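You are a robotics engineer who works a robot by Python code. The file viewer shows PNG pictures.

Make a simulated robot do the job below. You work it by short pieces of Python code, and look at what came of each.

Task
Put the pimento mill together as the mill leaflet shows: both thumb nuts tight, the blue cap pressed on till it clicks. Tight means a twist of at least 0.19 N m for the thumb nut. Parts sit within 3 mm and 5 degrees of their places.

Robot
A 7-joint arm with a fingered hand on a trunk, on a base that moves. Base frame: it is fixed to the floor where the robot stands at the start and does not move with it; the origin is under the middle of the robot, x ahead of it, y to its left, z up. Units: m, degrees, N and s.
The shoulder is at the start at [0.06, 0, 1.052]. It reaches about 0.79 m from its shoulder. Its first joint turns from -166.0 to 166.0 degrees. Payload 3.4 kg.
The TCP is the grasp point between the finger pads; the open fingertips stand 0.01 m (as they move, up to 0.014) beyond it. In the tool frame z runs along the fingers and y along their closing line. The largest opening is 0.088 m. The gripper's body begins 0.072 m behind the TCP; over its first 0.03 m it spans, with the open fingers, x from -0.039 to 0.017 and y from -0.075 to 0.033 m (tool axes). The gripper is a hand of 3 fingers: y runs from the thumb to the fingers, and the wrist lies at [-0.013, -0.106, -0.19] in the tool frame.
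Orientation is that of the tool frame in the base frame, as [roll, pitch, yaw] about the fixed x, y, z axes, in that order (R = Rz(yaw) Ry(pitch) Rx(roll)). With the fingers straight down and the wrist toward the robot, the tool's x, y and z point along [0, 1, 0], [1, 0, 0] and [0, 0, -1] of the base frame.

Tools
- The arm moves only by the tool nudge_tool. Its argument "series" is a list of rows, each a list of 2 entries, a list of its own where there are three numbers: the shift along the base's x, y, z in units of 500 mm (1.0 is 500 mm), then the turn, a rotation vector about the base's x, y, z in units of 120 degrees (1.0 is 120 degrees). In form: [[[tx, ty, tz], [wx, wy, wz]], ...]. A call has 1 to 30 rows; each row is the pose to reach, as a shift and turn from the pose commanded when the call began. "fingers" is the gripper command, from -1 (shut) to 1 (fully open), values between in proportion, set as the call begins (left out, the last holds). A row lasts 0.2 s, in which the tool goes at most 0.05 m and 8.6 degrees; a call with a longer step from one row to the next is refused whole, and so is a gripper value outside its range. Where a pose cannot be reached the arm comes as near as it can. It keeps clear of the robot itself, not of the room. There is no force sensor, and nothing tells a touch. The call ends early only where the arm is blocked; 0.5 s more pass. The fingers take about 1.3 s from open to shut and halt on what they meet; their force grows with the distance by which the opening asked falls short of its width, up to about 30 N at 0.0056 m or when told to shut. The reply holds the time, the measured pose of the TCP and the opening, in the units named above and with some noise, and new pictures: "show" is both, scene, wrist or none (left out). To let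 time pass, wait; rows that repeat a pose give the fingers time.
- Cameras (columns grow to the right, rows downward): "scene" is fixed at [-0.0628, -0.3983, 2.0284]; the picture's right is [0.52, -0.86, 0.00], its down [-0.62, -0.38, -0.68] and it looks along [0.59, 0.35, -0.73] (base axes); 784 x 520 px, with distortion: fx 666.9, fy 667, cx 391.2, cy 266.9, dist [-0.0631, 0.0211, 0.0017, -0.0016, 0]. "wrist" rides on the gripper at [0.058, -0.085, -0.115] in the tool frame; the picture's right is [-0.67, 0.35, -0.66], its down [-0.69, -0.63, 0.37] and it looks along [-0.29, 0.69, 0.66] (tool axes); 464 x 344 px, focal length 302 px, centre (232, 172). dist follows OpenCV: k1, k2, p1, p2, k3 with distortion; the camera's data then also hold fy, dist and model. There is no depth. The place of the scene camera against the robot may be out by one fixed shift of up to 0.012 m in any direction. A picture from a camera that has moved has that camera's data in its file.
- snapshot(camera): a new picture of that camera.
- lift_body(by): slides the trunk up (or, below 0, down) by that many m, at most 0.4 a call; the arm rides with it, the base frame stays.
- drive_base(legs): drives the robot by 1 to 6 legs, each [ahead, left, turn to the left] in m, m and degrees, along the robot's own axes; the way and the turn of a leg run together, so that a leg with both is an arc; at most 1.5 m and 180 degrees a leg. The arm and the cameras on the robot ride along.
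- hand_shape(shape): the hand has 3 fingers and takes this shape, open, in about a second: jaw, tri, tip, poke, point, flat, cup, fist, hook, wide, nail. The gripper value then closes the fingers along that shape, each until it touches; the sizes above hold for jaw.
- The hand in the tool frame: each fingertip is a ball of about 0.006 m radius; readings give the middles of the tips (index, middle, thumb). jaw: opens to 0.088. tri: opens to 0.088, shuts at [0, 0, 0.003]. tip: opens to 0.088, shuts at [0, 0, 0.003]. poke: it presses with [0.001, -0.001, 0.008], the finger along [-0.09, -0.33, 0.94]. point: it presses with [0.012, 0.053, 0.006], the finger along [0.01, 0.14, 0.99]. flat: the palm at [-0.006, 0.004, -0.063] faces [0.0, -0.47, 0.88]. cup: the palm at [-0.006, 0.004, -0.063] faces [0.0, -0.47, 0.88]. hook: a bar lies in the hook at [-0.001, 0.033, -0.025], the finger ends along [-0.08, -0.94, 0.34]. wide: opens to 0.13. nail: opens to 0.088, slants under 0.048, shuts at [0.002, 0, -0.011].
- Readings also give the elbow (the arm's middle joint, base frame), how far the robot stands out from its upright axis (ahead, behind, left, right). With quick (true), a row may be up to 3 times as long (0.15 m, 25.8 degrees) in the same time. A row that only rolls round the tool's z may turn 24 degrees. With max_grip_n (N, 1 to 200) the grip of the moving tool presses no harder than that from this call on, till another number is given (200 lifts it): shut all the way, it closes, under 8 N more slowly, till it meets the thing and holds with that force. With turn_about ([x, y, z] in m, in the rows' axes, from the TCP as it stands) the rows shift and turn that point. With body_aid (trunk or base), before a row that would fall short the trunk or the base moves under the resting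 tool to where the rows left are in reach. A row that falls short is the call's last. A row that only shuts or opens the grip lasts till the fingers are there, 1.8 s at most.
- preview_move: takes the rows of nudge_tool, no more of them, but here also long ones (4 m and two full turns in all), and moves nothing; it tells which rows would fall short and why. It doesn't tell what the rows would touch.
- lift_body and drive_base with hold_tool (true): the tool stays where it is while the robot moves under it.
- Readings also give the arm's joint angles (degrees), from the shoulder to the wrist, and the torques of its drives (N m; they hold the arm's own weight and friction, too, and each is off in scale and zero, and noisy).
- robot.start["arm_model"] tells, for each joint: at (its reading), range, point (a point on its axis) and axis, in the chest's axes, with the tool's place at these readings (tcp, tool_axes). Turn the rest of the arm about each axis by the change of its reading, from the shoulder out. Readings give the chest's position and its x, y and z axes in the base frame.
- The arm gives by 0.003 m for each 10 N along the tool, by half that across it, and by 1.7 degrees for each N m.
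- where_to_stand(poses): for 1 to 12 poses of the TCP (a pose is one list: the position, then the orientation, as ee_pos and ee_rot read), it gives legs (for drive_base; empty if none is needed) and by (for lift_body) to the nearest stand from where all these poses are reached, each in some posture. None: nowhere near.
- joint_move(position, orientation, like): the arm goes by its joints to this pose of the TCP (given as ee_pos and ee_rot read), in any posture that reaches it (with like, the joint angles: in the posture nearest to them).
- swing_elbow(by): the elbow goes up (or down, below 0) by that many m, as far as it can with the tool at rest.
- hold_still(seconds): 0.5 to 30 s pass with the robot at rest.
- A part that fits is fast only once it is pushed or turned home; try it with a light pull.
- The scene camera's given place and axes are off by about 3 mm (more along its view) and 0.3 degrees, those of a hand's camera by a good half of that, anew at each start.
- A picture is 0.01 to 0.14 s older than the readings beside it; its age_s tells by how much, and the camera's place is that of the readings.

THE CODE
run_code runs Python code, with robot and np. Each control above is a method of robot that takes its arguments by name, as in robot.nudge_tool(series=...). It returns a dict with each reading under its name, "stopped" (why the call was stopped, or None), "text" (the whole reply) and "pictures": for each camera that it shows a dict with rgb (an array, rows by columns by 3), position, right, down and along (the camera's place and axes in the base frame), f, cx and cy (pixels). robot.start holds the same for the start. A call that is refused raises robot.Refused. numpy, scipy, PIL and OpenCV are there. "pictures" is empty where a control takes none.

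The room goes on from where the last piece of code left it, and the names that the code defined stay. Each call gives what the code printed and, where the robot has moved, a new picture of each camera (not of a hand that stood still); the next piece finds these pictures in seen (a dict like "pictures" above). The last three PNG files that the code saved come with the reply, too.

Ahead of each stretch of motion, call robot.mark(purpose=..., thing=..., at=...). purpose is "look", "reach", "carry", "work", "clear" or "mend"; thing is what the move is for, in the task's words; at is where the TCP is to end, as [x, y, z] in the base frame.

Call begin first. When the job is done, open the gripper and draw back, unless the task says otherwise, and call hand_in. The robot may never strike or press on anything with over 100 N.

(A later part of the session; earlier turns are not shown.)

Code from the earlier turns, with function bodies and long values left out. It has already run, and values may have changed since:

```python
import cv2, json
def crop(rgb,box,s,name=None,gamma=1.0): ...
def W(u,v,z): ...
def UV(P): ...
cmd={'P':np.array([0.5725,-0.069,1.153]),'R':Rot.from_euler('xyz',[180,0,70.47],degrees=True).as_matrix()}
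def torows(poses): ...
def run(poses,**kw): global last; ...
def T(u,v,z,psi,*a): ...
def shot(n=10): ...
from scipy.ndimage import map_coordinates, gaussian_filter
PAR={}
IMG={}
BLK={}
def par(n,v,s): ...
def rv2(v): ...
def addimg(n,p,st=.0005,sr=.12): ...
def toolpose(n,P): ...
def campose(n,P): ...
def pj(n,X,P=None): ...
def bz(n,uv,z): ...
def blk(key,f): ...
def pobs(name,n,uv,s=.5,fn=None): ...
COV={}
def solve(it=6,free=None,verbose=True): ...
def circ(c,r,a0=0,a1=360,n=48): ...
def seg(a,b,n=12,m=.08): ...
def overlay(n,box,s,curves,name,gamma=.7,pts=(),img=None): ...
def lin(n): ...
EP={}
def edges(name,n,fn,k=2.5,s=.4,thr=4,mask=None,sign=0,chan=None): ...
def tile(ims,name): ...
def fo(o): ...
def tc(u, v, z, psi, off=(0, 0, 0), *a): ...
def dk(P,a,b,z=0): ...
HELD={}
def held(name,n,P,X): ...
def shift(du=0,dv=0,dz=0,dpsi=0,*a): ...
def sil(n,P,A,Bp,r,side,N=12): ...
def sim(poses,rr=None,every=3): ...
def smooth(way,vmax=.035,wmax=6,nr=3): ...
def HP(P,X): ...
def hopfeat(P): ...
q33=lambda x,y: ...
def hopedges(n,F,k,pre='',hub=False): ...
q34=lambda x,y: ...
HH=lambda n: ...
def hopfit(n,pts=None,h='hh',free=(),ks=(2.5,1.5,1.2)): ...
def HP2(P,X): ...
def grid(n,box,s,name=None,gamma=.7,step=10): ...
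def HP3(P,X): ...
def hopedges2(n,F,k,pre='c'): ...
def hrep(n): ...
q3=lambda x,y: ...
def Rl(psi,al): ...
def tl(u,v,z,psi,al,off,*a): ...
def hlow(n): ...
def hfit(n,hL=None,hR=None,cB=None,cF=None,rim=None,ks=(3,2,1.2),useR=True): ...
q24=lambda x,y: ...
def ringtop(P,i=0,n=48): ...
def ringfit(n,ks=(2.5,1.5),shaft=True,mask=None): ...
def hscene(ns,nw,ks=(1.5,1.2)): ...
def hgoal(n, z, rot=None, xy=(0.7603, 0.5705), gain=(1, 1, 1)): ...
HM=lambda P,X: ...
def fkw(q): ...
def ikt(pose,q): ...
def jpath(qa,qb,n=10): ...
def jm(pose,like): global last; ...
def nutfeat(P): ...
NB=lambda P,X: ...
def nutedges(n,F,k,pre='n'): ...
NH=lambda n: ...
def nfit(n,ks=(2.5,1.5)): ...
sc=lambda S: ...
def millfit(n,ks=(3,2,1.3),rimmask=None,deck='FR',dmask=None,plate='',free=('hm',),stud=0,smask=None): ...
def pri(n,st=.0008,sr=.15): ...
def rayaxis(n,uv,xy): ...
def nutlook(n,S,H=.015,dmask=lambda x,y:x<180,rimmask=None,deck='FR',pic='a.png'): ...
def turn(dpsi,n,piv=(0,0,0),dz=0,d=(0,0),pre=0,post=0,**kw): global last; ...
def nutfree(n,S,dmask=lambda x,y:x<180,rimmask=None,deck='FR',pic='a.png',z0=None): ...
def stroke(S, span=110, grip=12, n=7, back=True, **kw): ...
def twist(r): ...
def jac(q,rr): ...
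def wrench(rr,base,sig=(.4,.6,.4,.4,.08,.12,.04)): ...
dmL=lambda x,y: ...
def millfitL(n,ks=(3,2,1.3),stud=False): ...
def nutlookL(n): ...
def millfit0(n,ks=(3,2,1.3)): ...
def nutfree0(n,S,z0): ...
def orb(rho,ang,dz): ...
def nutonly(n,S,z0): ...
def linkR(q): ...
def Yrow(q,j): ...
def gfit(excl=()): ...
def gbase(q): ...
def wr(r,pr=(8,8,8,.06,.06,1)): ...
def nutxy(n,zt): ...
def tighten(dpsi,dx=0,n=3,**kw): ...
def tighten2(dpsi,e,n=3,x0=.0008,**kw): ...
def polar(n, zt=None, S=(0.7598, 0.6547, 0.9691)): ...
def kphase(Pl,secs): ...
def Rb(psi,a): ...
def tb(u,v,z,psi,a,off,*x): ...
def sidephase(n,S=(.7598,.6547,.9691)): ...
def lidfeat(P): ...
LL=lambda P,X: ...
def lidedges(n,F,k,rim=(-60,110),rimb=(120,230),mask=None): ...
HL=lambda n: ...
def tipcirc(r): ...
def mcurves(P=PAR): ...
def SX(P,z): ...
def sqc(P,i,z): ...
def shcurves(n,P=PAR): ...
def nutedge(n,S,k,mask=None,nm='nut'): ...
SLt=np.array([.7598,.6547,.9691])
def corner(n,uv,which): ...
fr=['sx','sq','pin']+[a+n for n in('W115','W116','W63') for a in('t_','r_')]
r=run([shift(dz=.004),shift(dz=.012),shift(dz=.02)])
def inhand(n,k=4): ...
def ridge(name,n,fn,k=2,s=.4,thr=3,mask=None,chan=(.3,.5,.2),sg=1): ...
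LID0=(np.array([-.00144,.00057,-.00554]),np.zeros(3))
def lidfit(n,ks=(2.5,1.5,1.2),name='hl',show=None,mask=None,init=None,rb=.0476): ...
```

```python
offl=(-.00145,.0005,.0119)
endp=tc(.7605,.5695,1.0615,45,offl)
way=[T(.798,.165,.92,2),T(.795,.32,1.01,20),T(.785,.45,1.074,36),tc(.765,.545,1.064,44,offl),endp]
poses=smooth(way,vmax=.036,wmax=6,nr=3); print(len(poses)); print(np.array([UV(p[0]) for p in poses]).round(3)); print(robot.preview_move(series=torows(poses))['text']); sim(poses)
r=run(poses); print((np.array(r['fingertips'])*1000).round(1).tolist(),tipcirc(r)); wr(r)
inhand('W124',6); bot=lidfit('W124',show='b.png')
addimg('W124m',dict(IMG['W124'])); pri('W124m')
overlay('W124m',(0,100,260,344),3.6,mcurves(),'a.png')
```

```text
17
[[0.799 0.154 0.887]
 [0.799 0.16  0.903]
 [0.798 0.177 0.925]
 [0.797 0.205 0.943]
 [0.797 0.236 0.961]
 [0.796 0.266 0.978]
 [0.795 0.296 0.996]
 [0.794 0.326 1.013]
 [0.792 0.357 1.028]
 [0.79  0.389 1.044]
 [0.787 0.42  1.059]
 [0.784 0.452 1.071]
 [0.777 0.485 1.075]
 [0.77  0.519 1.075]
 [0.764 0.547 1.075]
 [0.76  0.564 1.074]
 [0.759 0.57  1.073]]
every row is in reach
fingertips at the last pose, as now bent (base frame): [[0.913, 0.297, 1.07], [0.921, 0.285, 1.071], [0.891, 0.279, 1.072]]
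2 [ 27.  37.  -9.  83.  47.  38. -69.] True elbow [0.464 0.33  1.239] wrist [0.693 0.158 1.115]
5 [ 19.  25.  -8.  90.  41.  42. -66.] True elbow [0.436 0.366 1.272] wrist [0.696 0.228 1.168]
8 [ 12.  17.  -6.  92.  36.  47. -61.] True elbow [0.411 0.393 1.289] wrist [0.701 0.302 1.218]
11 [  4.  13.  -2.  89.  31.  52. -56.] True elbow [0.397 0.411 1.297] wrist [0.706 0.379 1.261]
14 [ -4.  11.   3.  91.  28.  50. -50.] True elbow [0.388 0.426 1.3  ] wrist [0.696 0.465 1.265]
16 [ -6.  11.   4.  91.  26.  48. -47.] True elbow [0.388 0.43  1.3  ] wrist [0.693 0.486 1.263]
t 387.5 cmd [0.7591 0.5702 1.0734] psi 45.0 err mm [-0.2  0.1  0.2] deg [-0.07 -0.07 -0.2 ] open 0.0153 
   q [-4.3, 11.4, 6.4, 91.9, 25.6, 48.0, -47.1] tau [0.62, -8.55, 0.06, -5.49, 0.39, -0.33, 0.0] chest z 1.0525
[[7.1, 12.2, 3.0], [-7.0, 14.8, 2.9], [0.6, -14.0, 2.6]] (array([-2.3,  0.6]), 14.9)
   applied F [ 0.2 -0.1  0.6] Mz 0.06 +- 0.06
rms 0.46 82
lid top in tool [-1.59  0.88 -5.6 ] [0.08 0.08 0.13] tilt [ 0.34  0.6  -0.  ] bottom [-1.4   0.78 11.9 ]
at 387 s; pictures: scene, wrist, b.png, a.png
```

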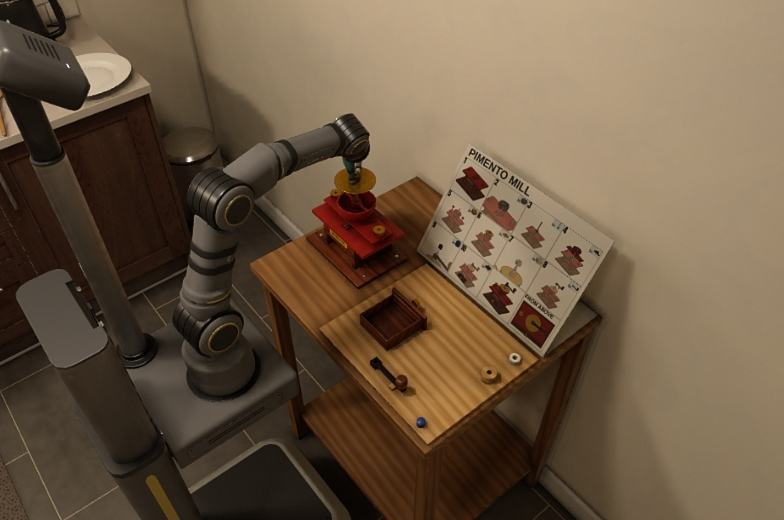

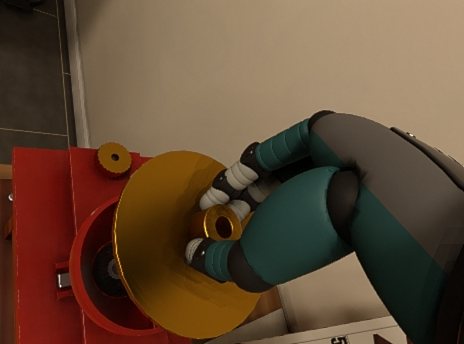

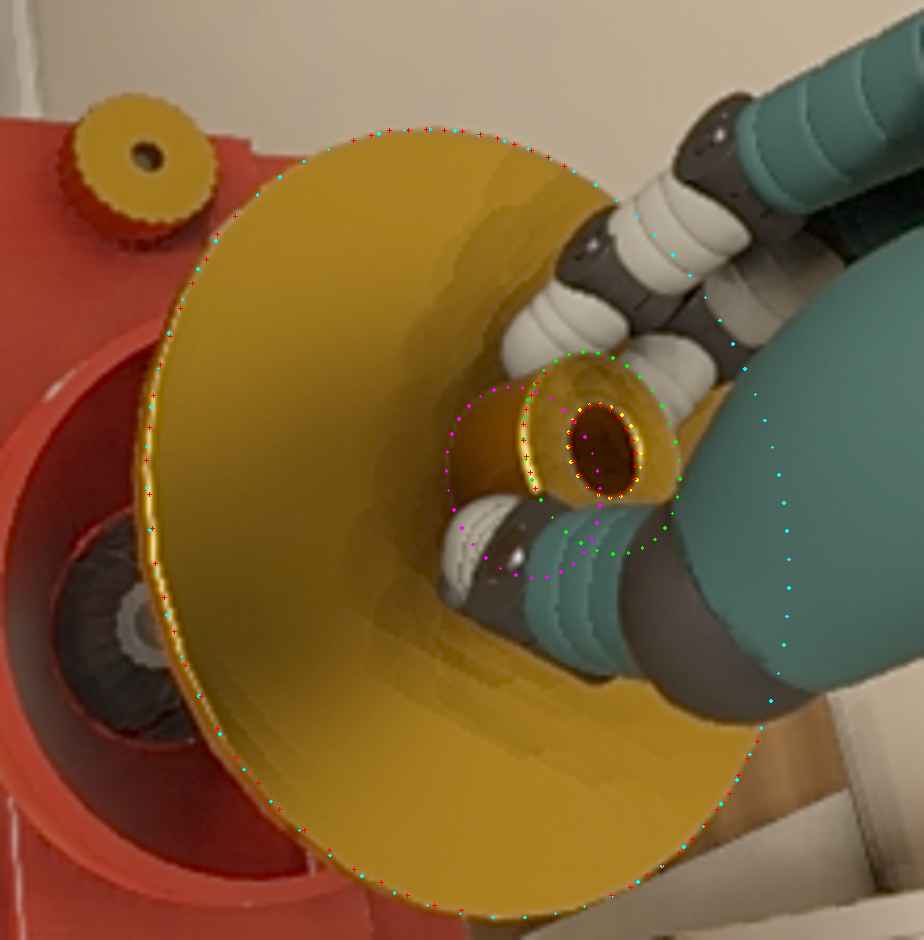

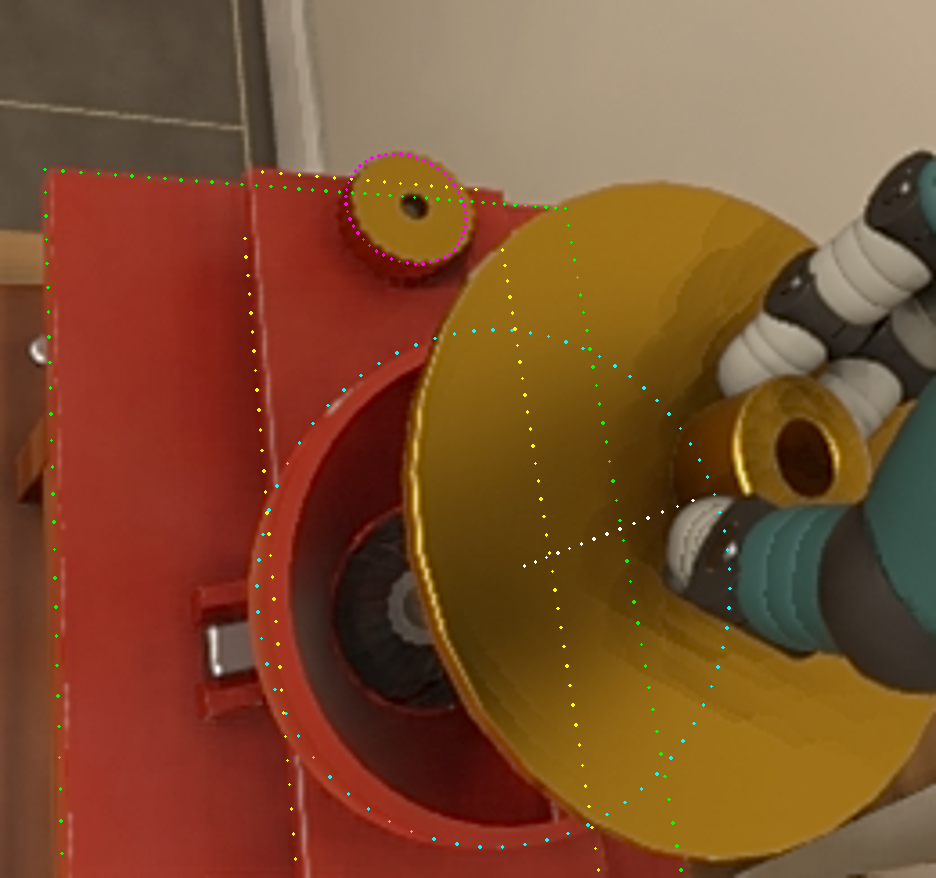

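```python
def millfit45(n,ks=(3,2,1.2),vis=None,rim=True,show=None):
    vis=vis or (lambda x,y:True)
    for k in ks:
        if rim: edges('mrimi',n,lambda P:HM(P,hopfeat(P)['rimi'](0,360,120)),k=k,mask=vis)
        edges('mL',n,lambda P:seg(dk(P,-1,1),dk(P,-.35,1),12),k=k,mask=vis)
        ridge('mF',n,lambda P:seg(dk(P,-.996,-1),dk(P,-.996,1),30),k=k,mask=vis,thr=1.5)
        ridge('mpF',n,lambda P:HM(P,np.vstack([seg([-.0295,.035,0],[-.0295,.098,0],12),seg([-.0295,-.098,0],[-.0295,-.035,0],12)])),k=k,mask=vis,thr=1.5,s=.7)
        edges('nuth',n,lambda P:circ(SLt,.0032,n=14),k=min(k,2),mask=vis)
        edges('nutt',n,lambda P:circ(SLt,.0132,n=36),k=min(k,2),mask=vis,s=.6)
        solve(2,free=['t_'+n,'r_'+n],verbose=k==ks[-1])
    print(n,'t',(PAR['t_'+n]*1000).round(2),(COV['t_'+n]*1000).round(2),'r',np.degrees(PAR['r_'+n]).round(2))
    if show: overlay(n,(0,100,260,344),3.6,mcurves(),show,pts=np.vstack([v for k,v in EP.items() if k[1]==n]))
from matplotlib.path import Path as MP
```

```text
Traceback (most recent call last):
  File "code207", line 13, in <module>
    from matplotlib.path import Path as MP
ModuleNotFoundError: No module named 'matplotlib'
at 387 s; pictures: none, as the robot has not moved
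```

```python
def outside(poly,m=3):
    c=np.array(poly,np.float32).reshape(-1,1,2); return lambda x,y:cv2.pointPolygonTest(c,(float(x),float(y)),True)<-m
vis=outside(pj('W124',held('hl','W124',PAR,lidfeat(PAR)['rimb']())),4)
n='W124m'; millfit45(n,vis=vis,show='a.png')
t,R=toolpose(n,PAR); print('hole bottom',(t+R@bot).round(5),'shaft',SX(PAR,1.045).round(5))
```

```text
rms 0.49 140
W124m t [-1.31  0.6  -1.59] [0.2  0.17 0.38] r [-0.15 -0.19 -0.18]
hole bottom [0.7594 0.5703 1.0599] shaft [0.7595 0.5698 1.045 ]
at 387 s; pictures: a.png
```

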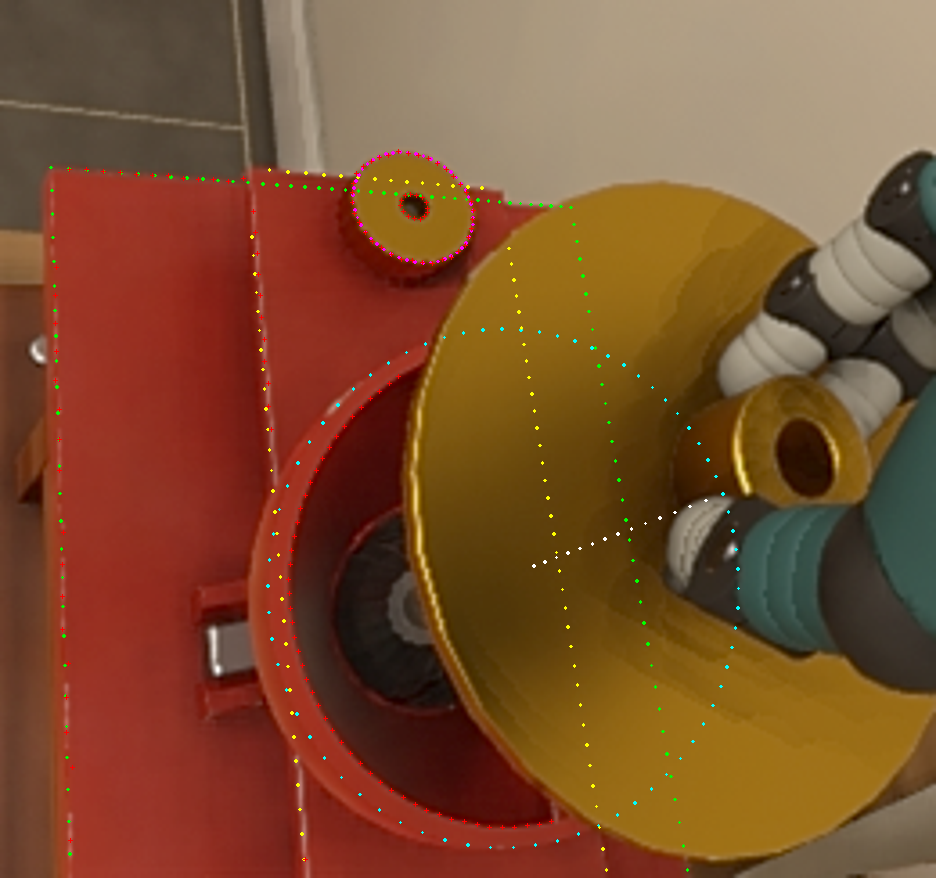

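```python
r=run([shift(dv=-.0005,du=.0001,dz=-z) for z in(.003,.008,.013,.017,.020,.0235)]); print((np.array(r['fingertips'])*1000).round(1).tolist(),tipcirc(r)); wr(r)
inhand('W125',5); bot=lidfit('W125',show='b.png')
n='W125m'; addimg(n,dict(IMG['W125'])); par('t_'+n,PAR['t_W124m'],.001); par('r_'+n,PAR['r_W124m'],np.radians(.2))
vis=outside(pj('W125',held('hl','W125',PAR,lidfeat(PAR)['rimb']())),4); millfit45(n,vis=vis,show='a.png')
t,R=toolpose(n,PAR); print('hole bottom',(t+R@bot).round(5))
```

```text
t 389.0 cmd [0.7592 0.5697 1.0499] psi 45.0 err mm [-1.4 -0.   0.4] deg [-0.07 -0.07 -0.2 ] open 0.0155 
   q [-3.9, 12.2, 6.8, 95.0, 27.1, 44.5, -49.6] tau [0.14, -8.96, 0.32, -4.96, 0.37, -0.43, 0.06] chest z 1.0525
[[7.3, 12.9, 3.9], [-7.5, 14.8, 2.6], [0.6, -14.0, 2.6]] (array([-1.8,  0.9]), 15.1)
   applied F [ 0.7  0.5 -0.3] Mz -0.02 +- 0.06
rms 0.47 81
lid top in tool [-1.68  1.12 -5.74] [0.08 0.08 0.13] tilt [ 0.85  0.2  -0.  ] bottom [-1.62  0.86 11.76]
rms 0.49 133
W125m t [-0.87  0.35 -1.46] [0.19 0.15 0.41] r [-0.08 -0.23 -0.24]
hole bottom [0.7601 0.5695 1.0367]
at 389 s; pictures: scene, wrist, b.png, a.png
```

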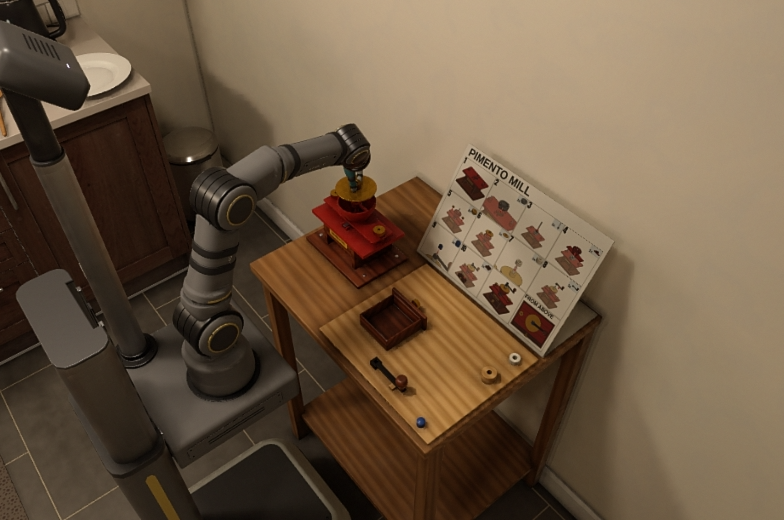

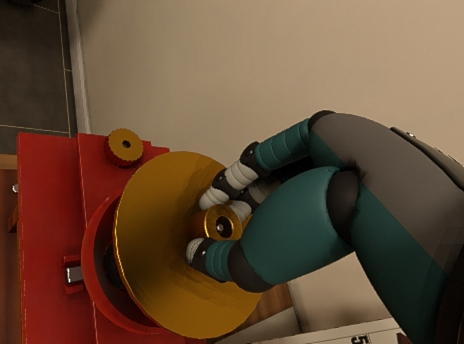

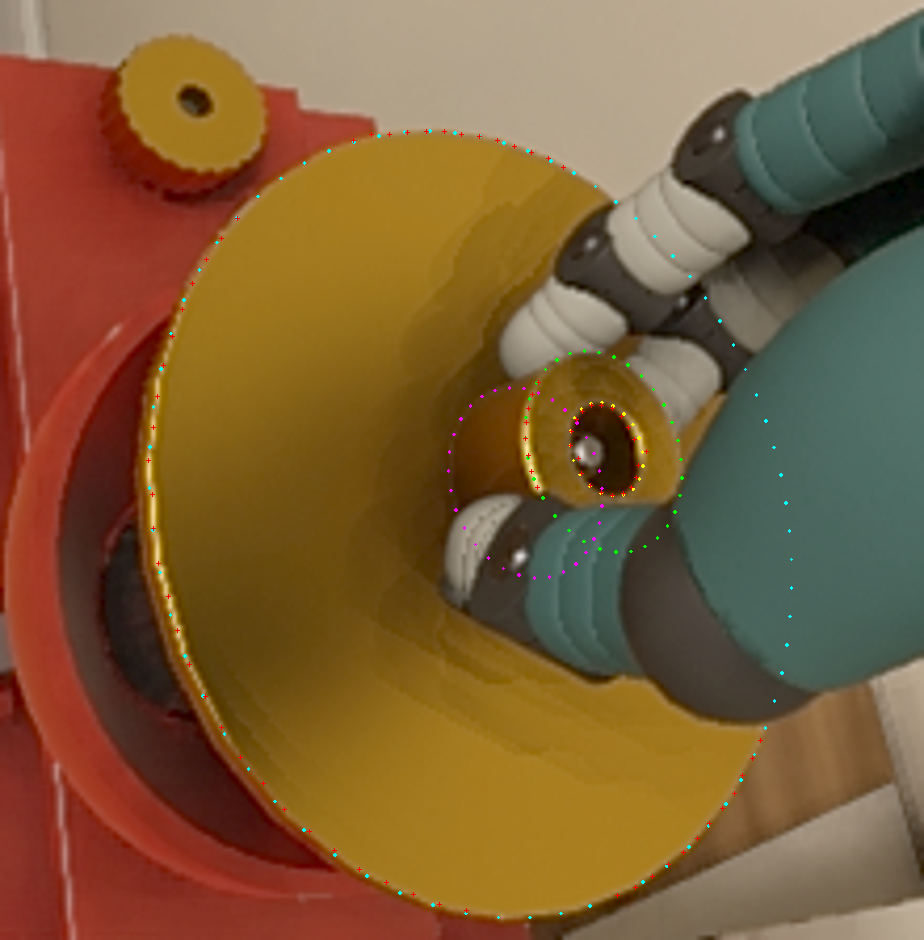

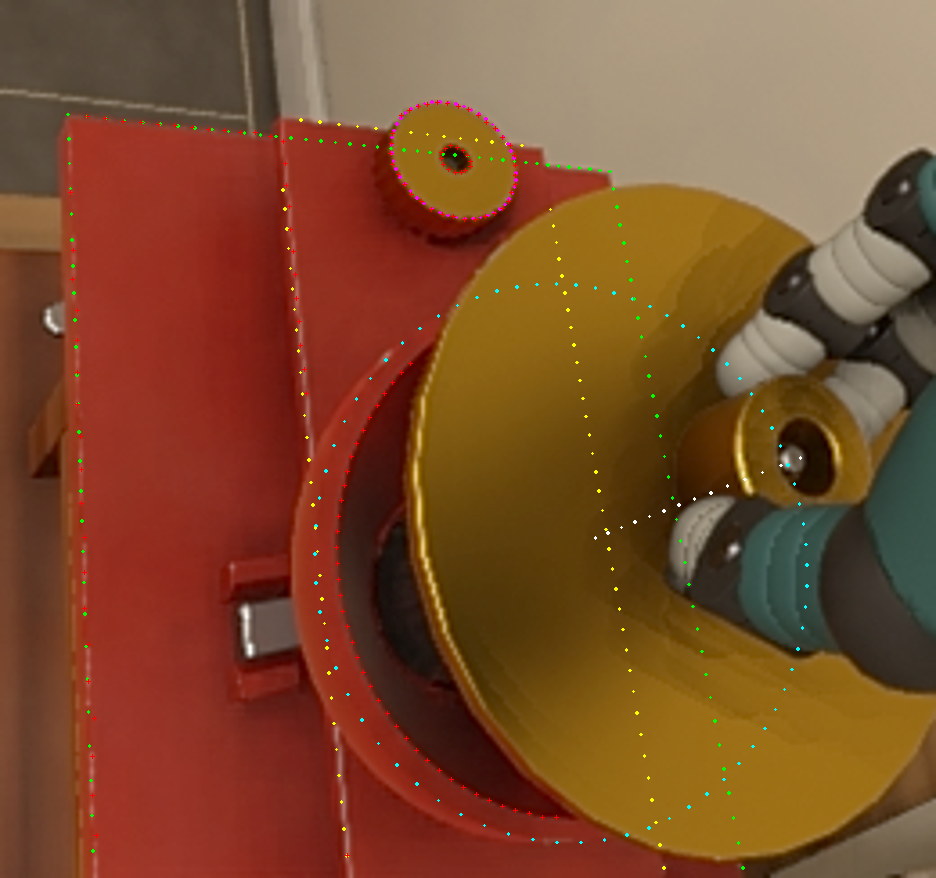

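```python
r=run([shift(du=-.0004-.0005*z/.037,dv=.0002+.0002*z/.037,dz=-z) for z in(.003,.007,.011,.017,.024,.030,.034,.0365,.0372)]); print((np.array(r['fingertips'])*1000).round(1).tolist(),tipcirc(r)); wr(r)
inhand('W126',5); bot=lidfit('W126',show='b.png',mask=lambda x,y:True)
n='W126m'; addimg(n,dict(IMG['W126'])); par('t_'+n,PAR['t_W125m'],.001); par('r_'+n,PAR['r_W125m'],np.radians(.2))
vis=outside(pj('W126',held('hl','W126',PAR,lidfeat(PAR)['rimb']())),4); millfit45(n,vis=vis,show='a.png',rim=False)
t,R=toolpose(n,PAR); print('hole bottom',(t+R@bot).round(5))
```

```text
t 391.0 cmd [0.7583 0.5701 1.0127] psi 45.0 err mm [-1.2  0.3 -0.9] deg [-0.07 -0.07 -0.2 ] open 0.0154 
   q [-3.1, 14.0, 7.7, 99.8, 29.9, 38.6, -53.9] tau [-0.02, -8.75, 0.67, -5.22, 0.24, -0.33, 0.06] chest z 1.0525
[[7.3, 12.9, 3.9], [-7.5, 14.8, 2.6], [0.6, -14.0, 2.6]] (array([-1.8,  0.9]), 15.1)
   applied F [ 0.5  0.4 -0.4] Mz -0.01 +- 0.06
rms 0.51 75
lid top in tool [-1.71  1.1  -5.94] [0.08 0.08 0.13] tilt [ 0.76  0.05 -0.  ] bottom [-1.7   0.87 11.56]
rms 0.56 93
W126m t [-1.27  0.43 -1.13] [0.23 0.28 0.37] r [ 0.07 -0.27 -0.17]
hole bottom [0.7589 0.5699 1.    ]
at 391 s; pictures: scene, wrist, b.png, a.png
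```

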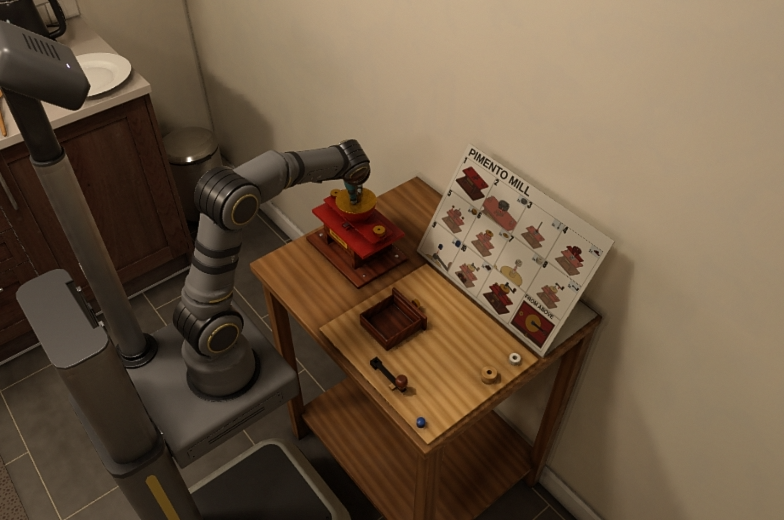

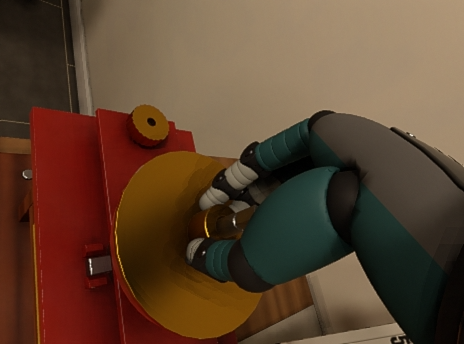

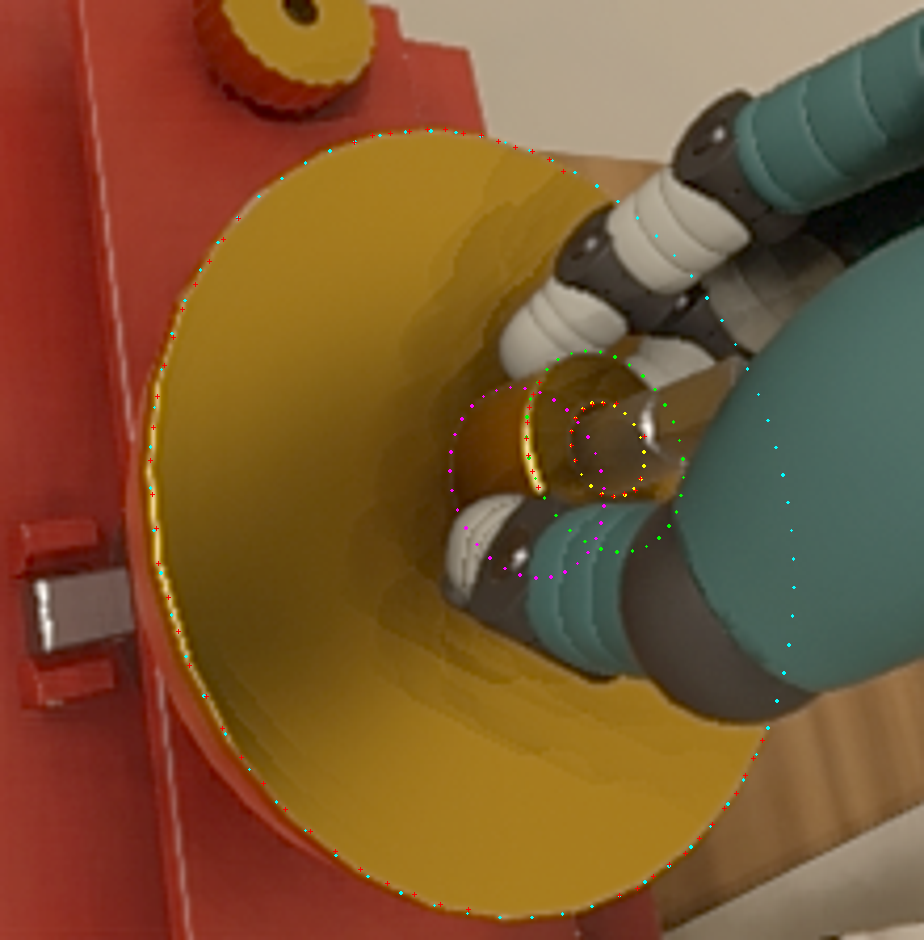

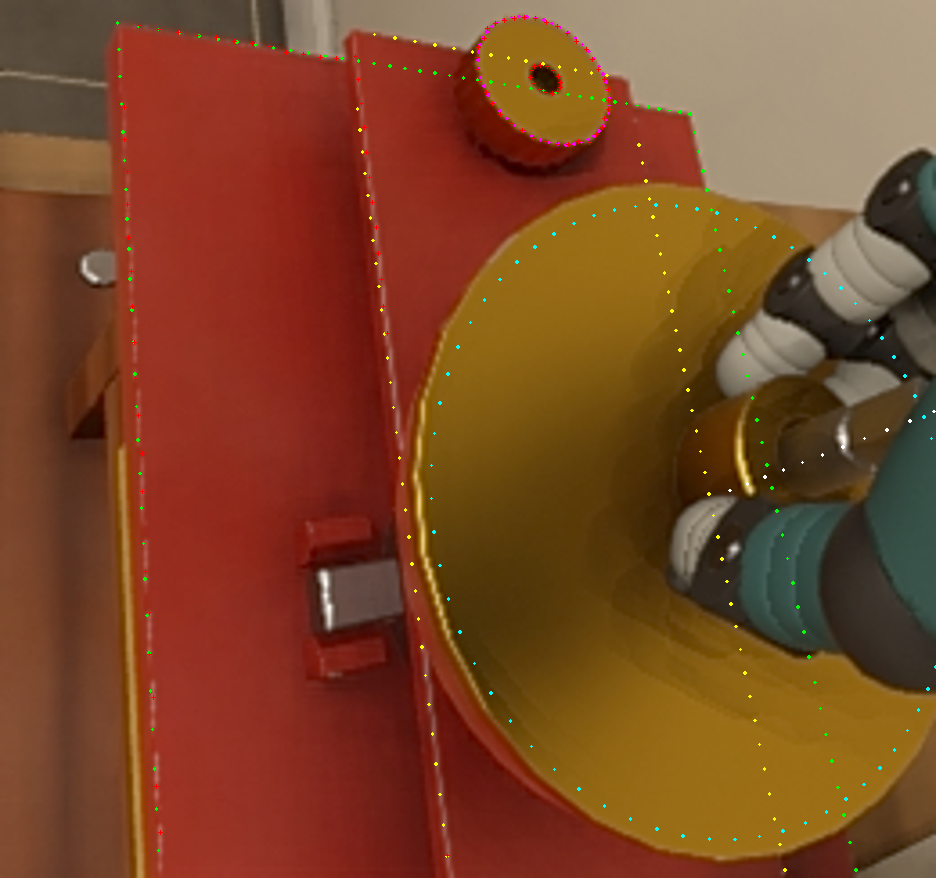

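```python
r=run([shift(dz=-.0012,du=.0003)]*2); wr(r)
robot.mark(purpose='clear',thing='brass lid',at=W(.76,.57,1.08).tolist())
p0=(cmd['P'],cmd['R'])
r=run([p0]*2+[shift(dz=z) for z in(.004,.016,.034,.052,.064)],fingers=fo(.042)); wr(r)
n='W127'; addimg(n,shot(8)); par('t_'+n,PAR['t_W124m'],.001); par('r_'+n,PAR['r_W124m'],np.radians(.2))
LM=lambda P,X:X+P['lid3']; par('lid3',[.7596,.5698,1.0169],.002)
vis=outside(pj(n,LM(PAR,lidfeat(PAR)['rimb']())),4); millfit45(n,vis=vis,rim=False)
overlay(n,(0,100,260,344),3.6,[LM(PAR,lidfeat(PAR)[k]()) for k in('rim','hub','hubb')]+shcurves(n),'a.png')
print('spacer from W123',bz('W123',(80+835/4.2,120+725/4.2),.8623),'W120',bz('W120',(303.5,290.5),.8623))
```

```text
t 391.9 cmd [0.7586 0.5701 1.0115] psi 45.0 err mm [-1.7  0.6  1. ] deg [-0.14 -0.14 -0.2 ] open 0.0154 
   q [-3.1, 14.1, 7.8, 99.9, 30.1, 38.4, -54.1] tau [0.16, -8.75, 0.46, -4.19, 0.27, -0.24, 0.02] chest z 1.0526
   applied F [ 0.2  0.4 -1.5] Mz 0.02 +- 0.06
t 394.8 cmd [0.7586 0.5701 1.0755] psi 45.0 err mm [-1.6  0.6  0.8] deg [-0.14 -0.14 -0.2 ] open 0.0429 
   q [-4.0, 11.0, 6.7, 92.0, 25.4, 48.2, -46.9] tau [0.26, -8.87, 0.29, -5.16, 0.26, -0.23, 0.05] chest z 1.0525
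   applied F [-0.6 -0.3  0.3] Mz -0.00 +- 0.06
rms 0.52 91
W127 t [-1.97  0.32 -2.11] [0.41 0.41 0.52] r [-0.14 -0.15 -0.19]
spacer from W123 [0.8108 0.0818 0.8623] W120 [0.8096 0.0823 0.8623]
at 395 s; pictures: scene, wrist, a.png
```

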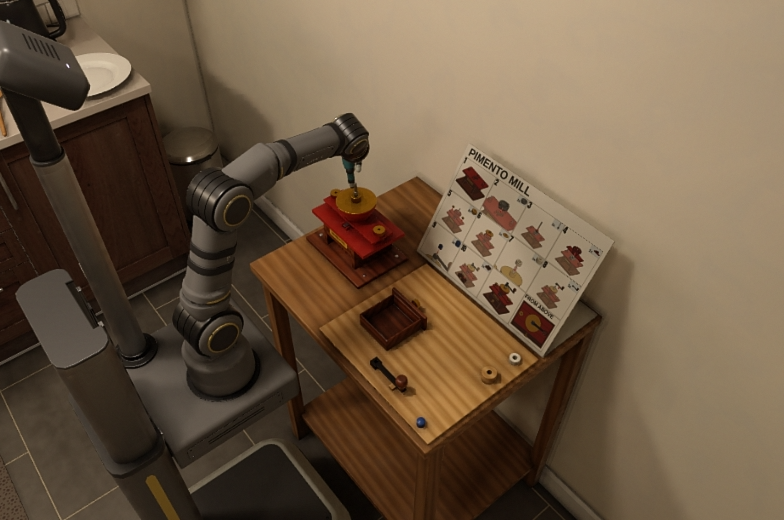

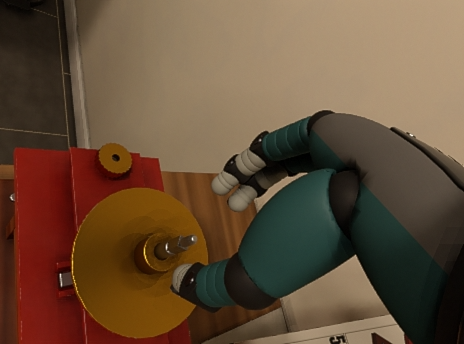

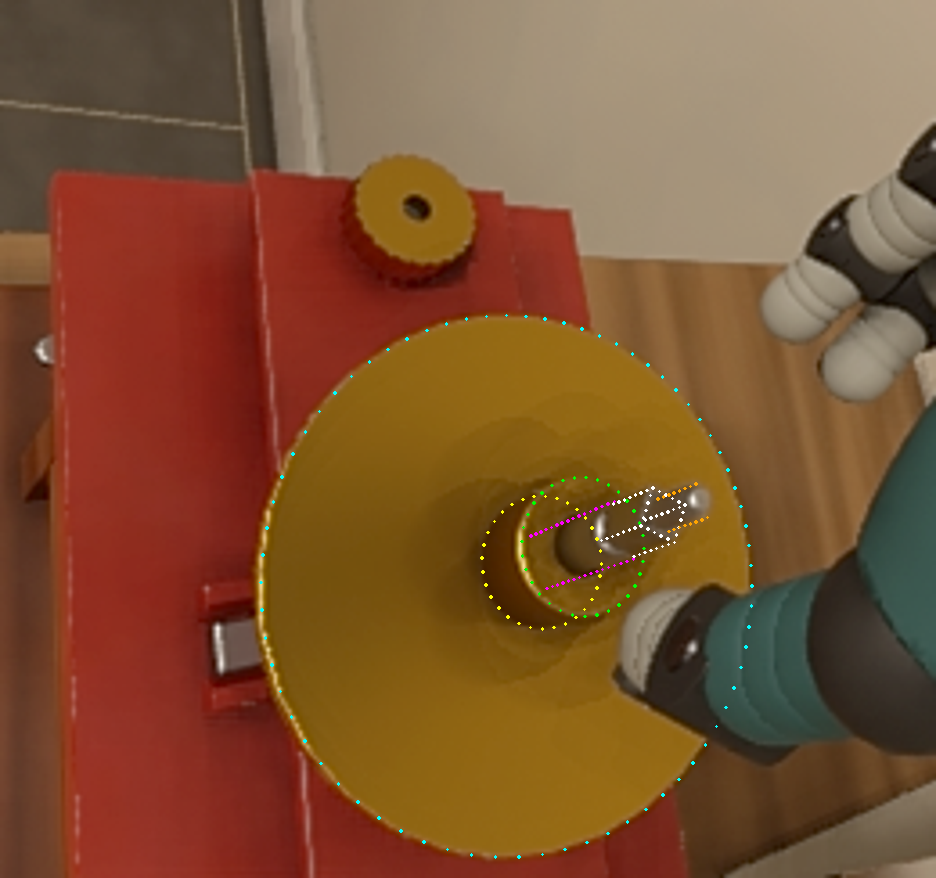

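```python
way=[T(.77,.52,1.078,41),T(.785,.42,1.06,32),T(.80,.20,.96,6),T(.8095,.095,.905,0),T(.8095,.082,.882,0,.02)]
poses=smooth(way,vmax=.044,wmax=7.5,nr=2); print(len(poses)); print(robot.preview_move(series=torows(poses))['text'])
robot.mark(purpose='reach',thing='white spacer',at=poses[-1][0].tolist())
r=run(poses,fingers=fo(.040)); wr(r)
n='W128'; inhand(n,8)
c=np.array([.8100,.082,.8623]); overlay(n,(130,160,270,300),6,[circ(c,.012),circ(c,.0055,n=16),circ(c-[0,0,.012],.012)],'a.png',gamma=.9)
```

```text
16
every row is in reach
fingertips at the last pose, as now bent (base frame): [[0.817, -0.194, 0.879], [0.813, -0.207, 0.879], [0.763, -0.182, 0.88]]
t 399.0 cmd [0.8095 0.082  0.882 ] psi 0.0 err mm [-0.5  1.  -0.2] deg [ 0.3 -0.  -0. ] open 0.0401 
   q [35.5, 56.2, -10.6, 58.8, 47.5, 44.7, -67.8] tau [-0.16, -14.53, -0.33, -4.43, 0.31, -0.21, 0.04] chest z 1.0518
   applied F [ 0.9  0.1 -1.3] Mz 0.00 +- 0.06
at 399 s; pictures: scene, wrist, a.png
```

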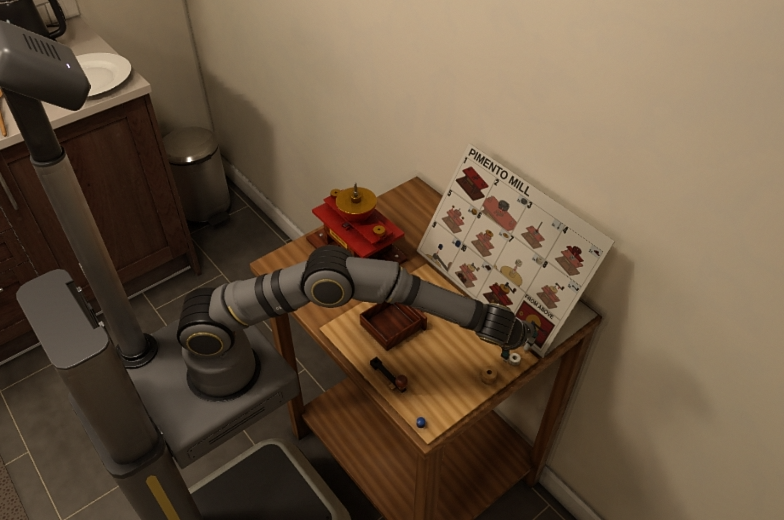

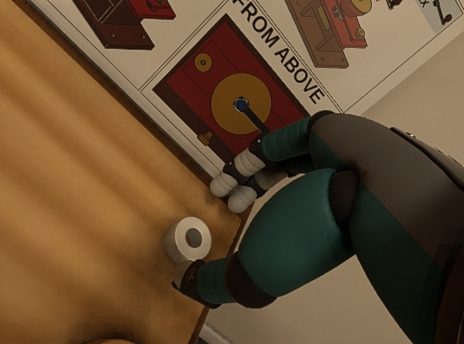

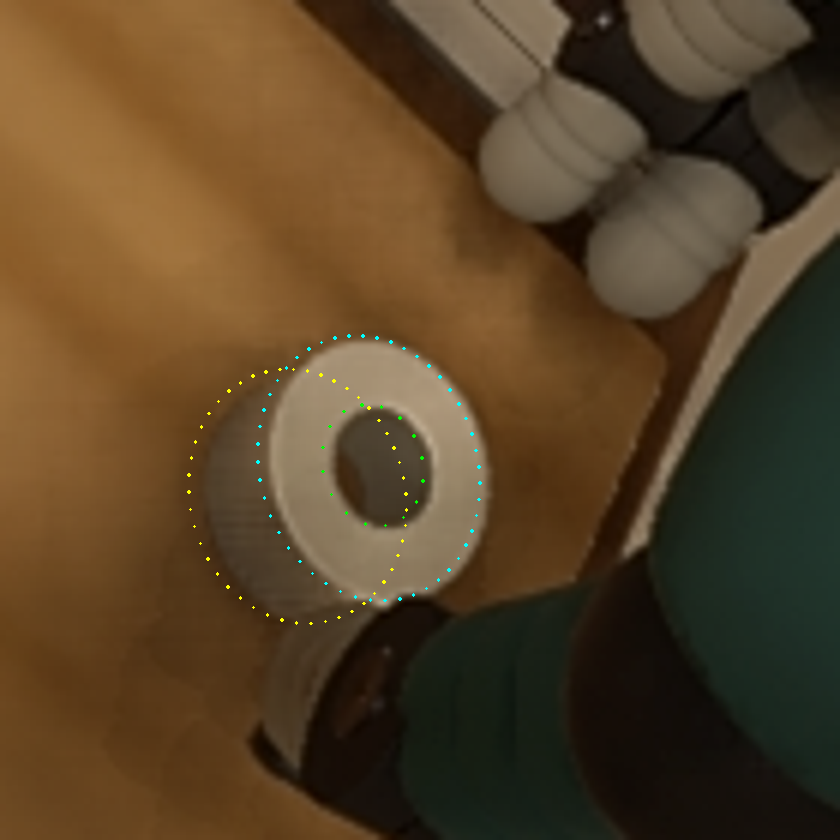

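```python
par('sd',[.012,.0055,.0115],(.00005,.0004,.001)); HELD['hp']=np.diag([1.,-1,-1])
def spfeat(P):
    r,h,H=P['sd']; return dict(top=lambda a=0,b=360,n=40:circ([0,0,0],r,a,b,n),hole=lambda a=0,b=360,n=20:circ([0,0,0],h,a,b,n),bot=lambda a=0,b=360,n=40:circ([0,0,-H],r,a,b,n))
def spfit(n,init,free=('hp_t',),ks=(2.5,1.5,1.2),mask=None,show=None,tilt=.01,bot=True):
    for k in [k for k in BLK if 'hp_t' in BLK[k][1]]: BLK.pop(k); EP.pop(k,None)
    par('hp_t',init,.003); par('hp_r',[0,0,0],np.radians([tilt,tilt,.01])); F=lambda P,X:held('hp',n,P,X)
    for k in ks:
        edges('sptop',n,lambda P:F(P,spfeat(P)['top']()),k=k,mask=mask); edges('sphole',n,lambda P:F(P,spfeat(P)['hole']()),k=k,mask=mask)
        if bot: edges('spbot',n,lambda P:F(P,spfeat(P)['bot'](-15,100,14)),k=k,mask=mask,thr=2,s=.6)
        solve(2,free=list(free),verbose=k==ks[-1])
    Ro=rv2(PAR['hp_r'])@HELD['hp']; b=PAR['hp_t']+Ro@np.array([0,0,-PAR['sd'][2]])
    print('spacer top in tool',(PAR['hp_t']*1000).round(2),(COV['hp_t']*1000).round(2),'tilt',np.degrees(PAR['hp_r']).round(1),'bottom',(b*1000).round(2),'sd',PAR['sd'].round(4))
    if show:
        c=pj(n,F(PAR,np.zeros(3)))[0].astype(int); overlay(n,(c[0]-60,c[1]-50,c[0]+50,c[1]+55),8,[F(PAR,spfeat(PAR)[k]()) for k in('top','hole','bot')],show,gamma=.9,pts=np.vstack([v for k,v in EP.items() if k[1]==n]))
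    return b
spfit('W128',[-.001,.0008,.0197],free=('hp_t','sd'),mask=lambda x,y:y<256,show='a.png')
crop(IMG['W128']['rgb'],(140,10,330,180),5,'b.png',.6)
```

```text
rms 0.22 63
spacer top in tool [-1.32  1.4  20.41] [0.4  0.61 0.97] tilt [0. 0. 0.] bottom [-1.32  1.4  31.4 ] sd [0.012  0.0055 0.011 ]
at 399 s; pictures: a.png, b.png
```

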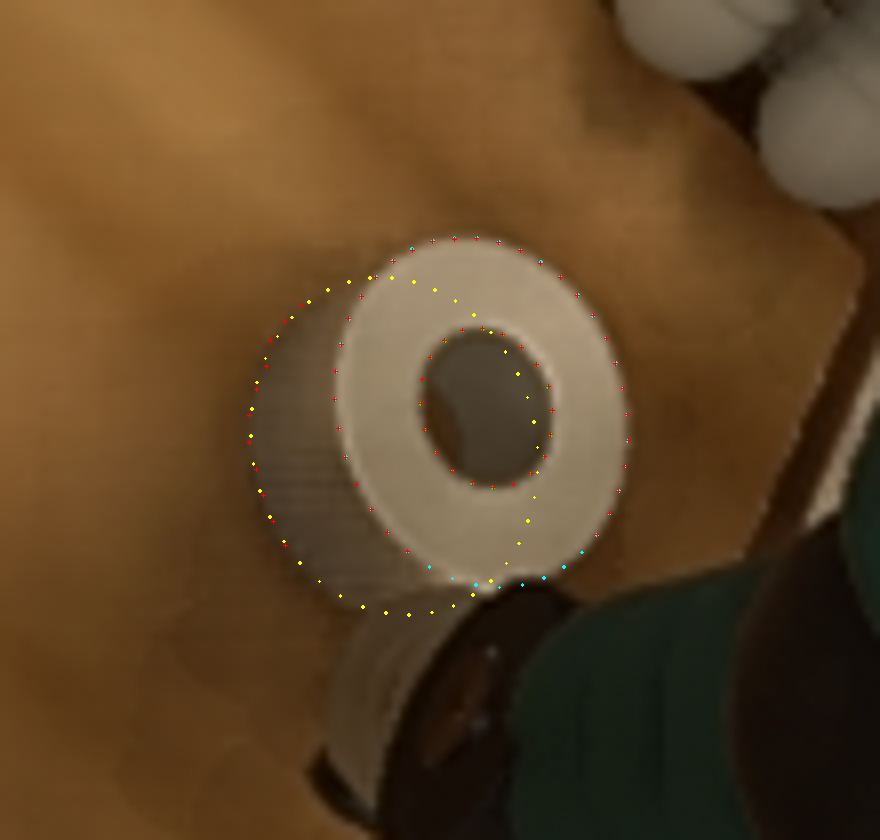

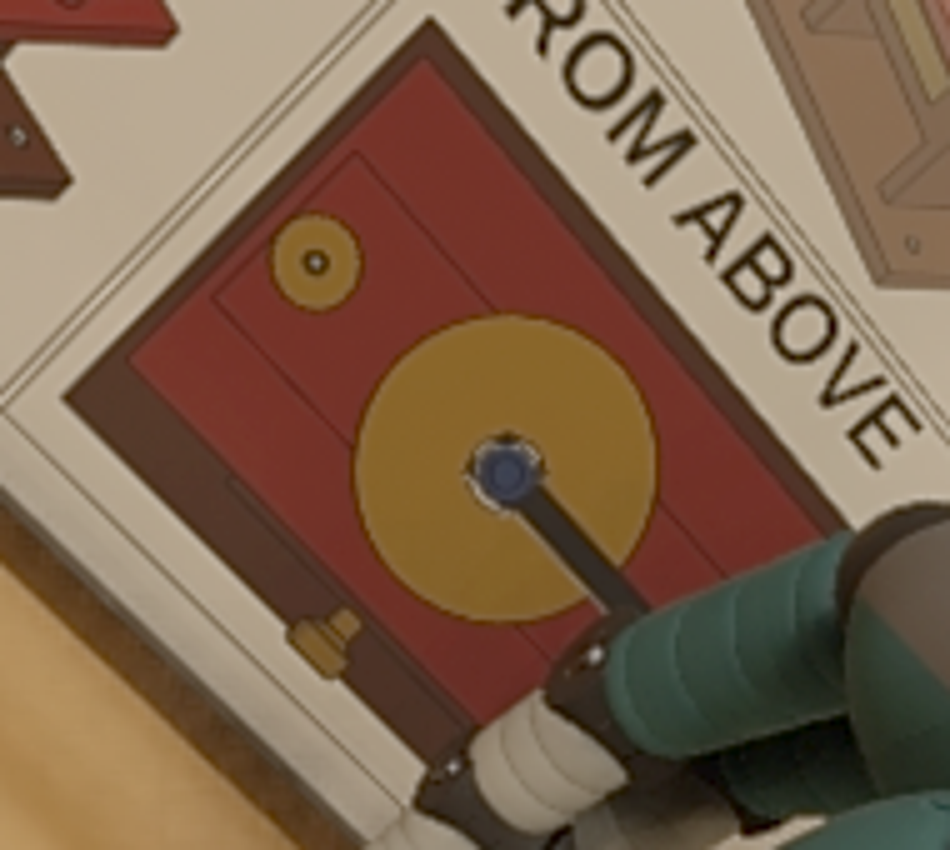

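```python
g=shift(du=.0005,dv=-.0011,dz=-.0216)
robot.mark(purpose='reach',thing='white spacer',at=g[0].tolist())
r=run(smooth([shift(du=.0005,dv=-.0011,dz=-.008),g],vmax=.011,nr=1),fingers=fo(.034))
r=run([g]*3,fingers=-1,max_grip_n=7); print((np.array(r['fingertips'])*1000).round(1).tolist(),tipcirc(r)); wr(r)
n='W129'; inhand(n,8)
spmask=lambda x,y:y<236 and x<238
b=spfit(n,[-.0003,.0008,-.0012],mask=spmask,show='a.png')
```

```text
t 400.2 cmd [0.81   0.0809 0.8604] psi 0.0 err mm [-0.3  0.4  0.2] deg [ 0.3 -0.  -0. ] open 0.0346 
   q [36.2, 58.7, -9.4, 58.5, 48.2, 42.8, -69.6] tau [0.13, -13.84, -0.22, -4.72, 0.34, -0.21, 0.03] chest z 1.0518
t 401.8 cmd [0.81   0.0809 0.8604] psi 0.0 err mm [-0.3  0.5  0.3] deg [ 0.3 -0.  -0. ] open 0.0168 
   q [36.2, 58.7, -9.4, 58.5, 48.2, 42.8, -69.6] tau [0.05, -14.69, -0.48, -4.75, 0.28, -0.16, 0.08] chest z 1.0518
[[7.1, 13.0, 4.2], [-7.7, 14.4, 3.1], [0.8, -16.5, 1.9]] (array([-1.6, -0.6]), 16.1)
   applied F [ 0.3  0.1 -0.7] Mz -0.04 +- 0.06
rms 0.61 44
spacer top in tool [-0.5  -0.05 -0.49] [0.32 0.59 0.76] tilt [0. 0. 0.] bottom [-0.5  -0.05 10.5 ] sd [0.012  0.0055 0.011 ]
at 402 s; pictures: scene, wrist, a.png
```

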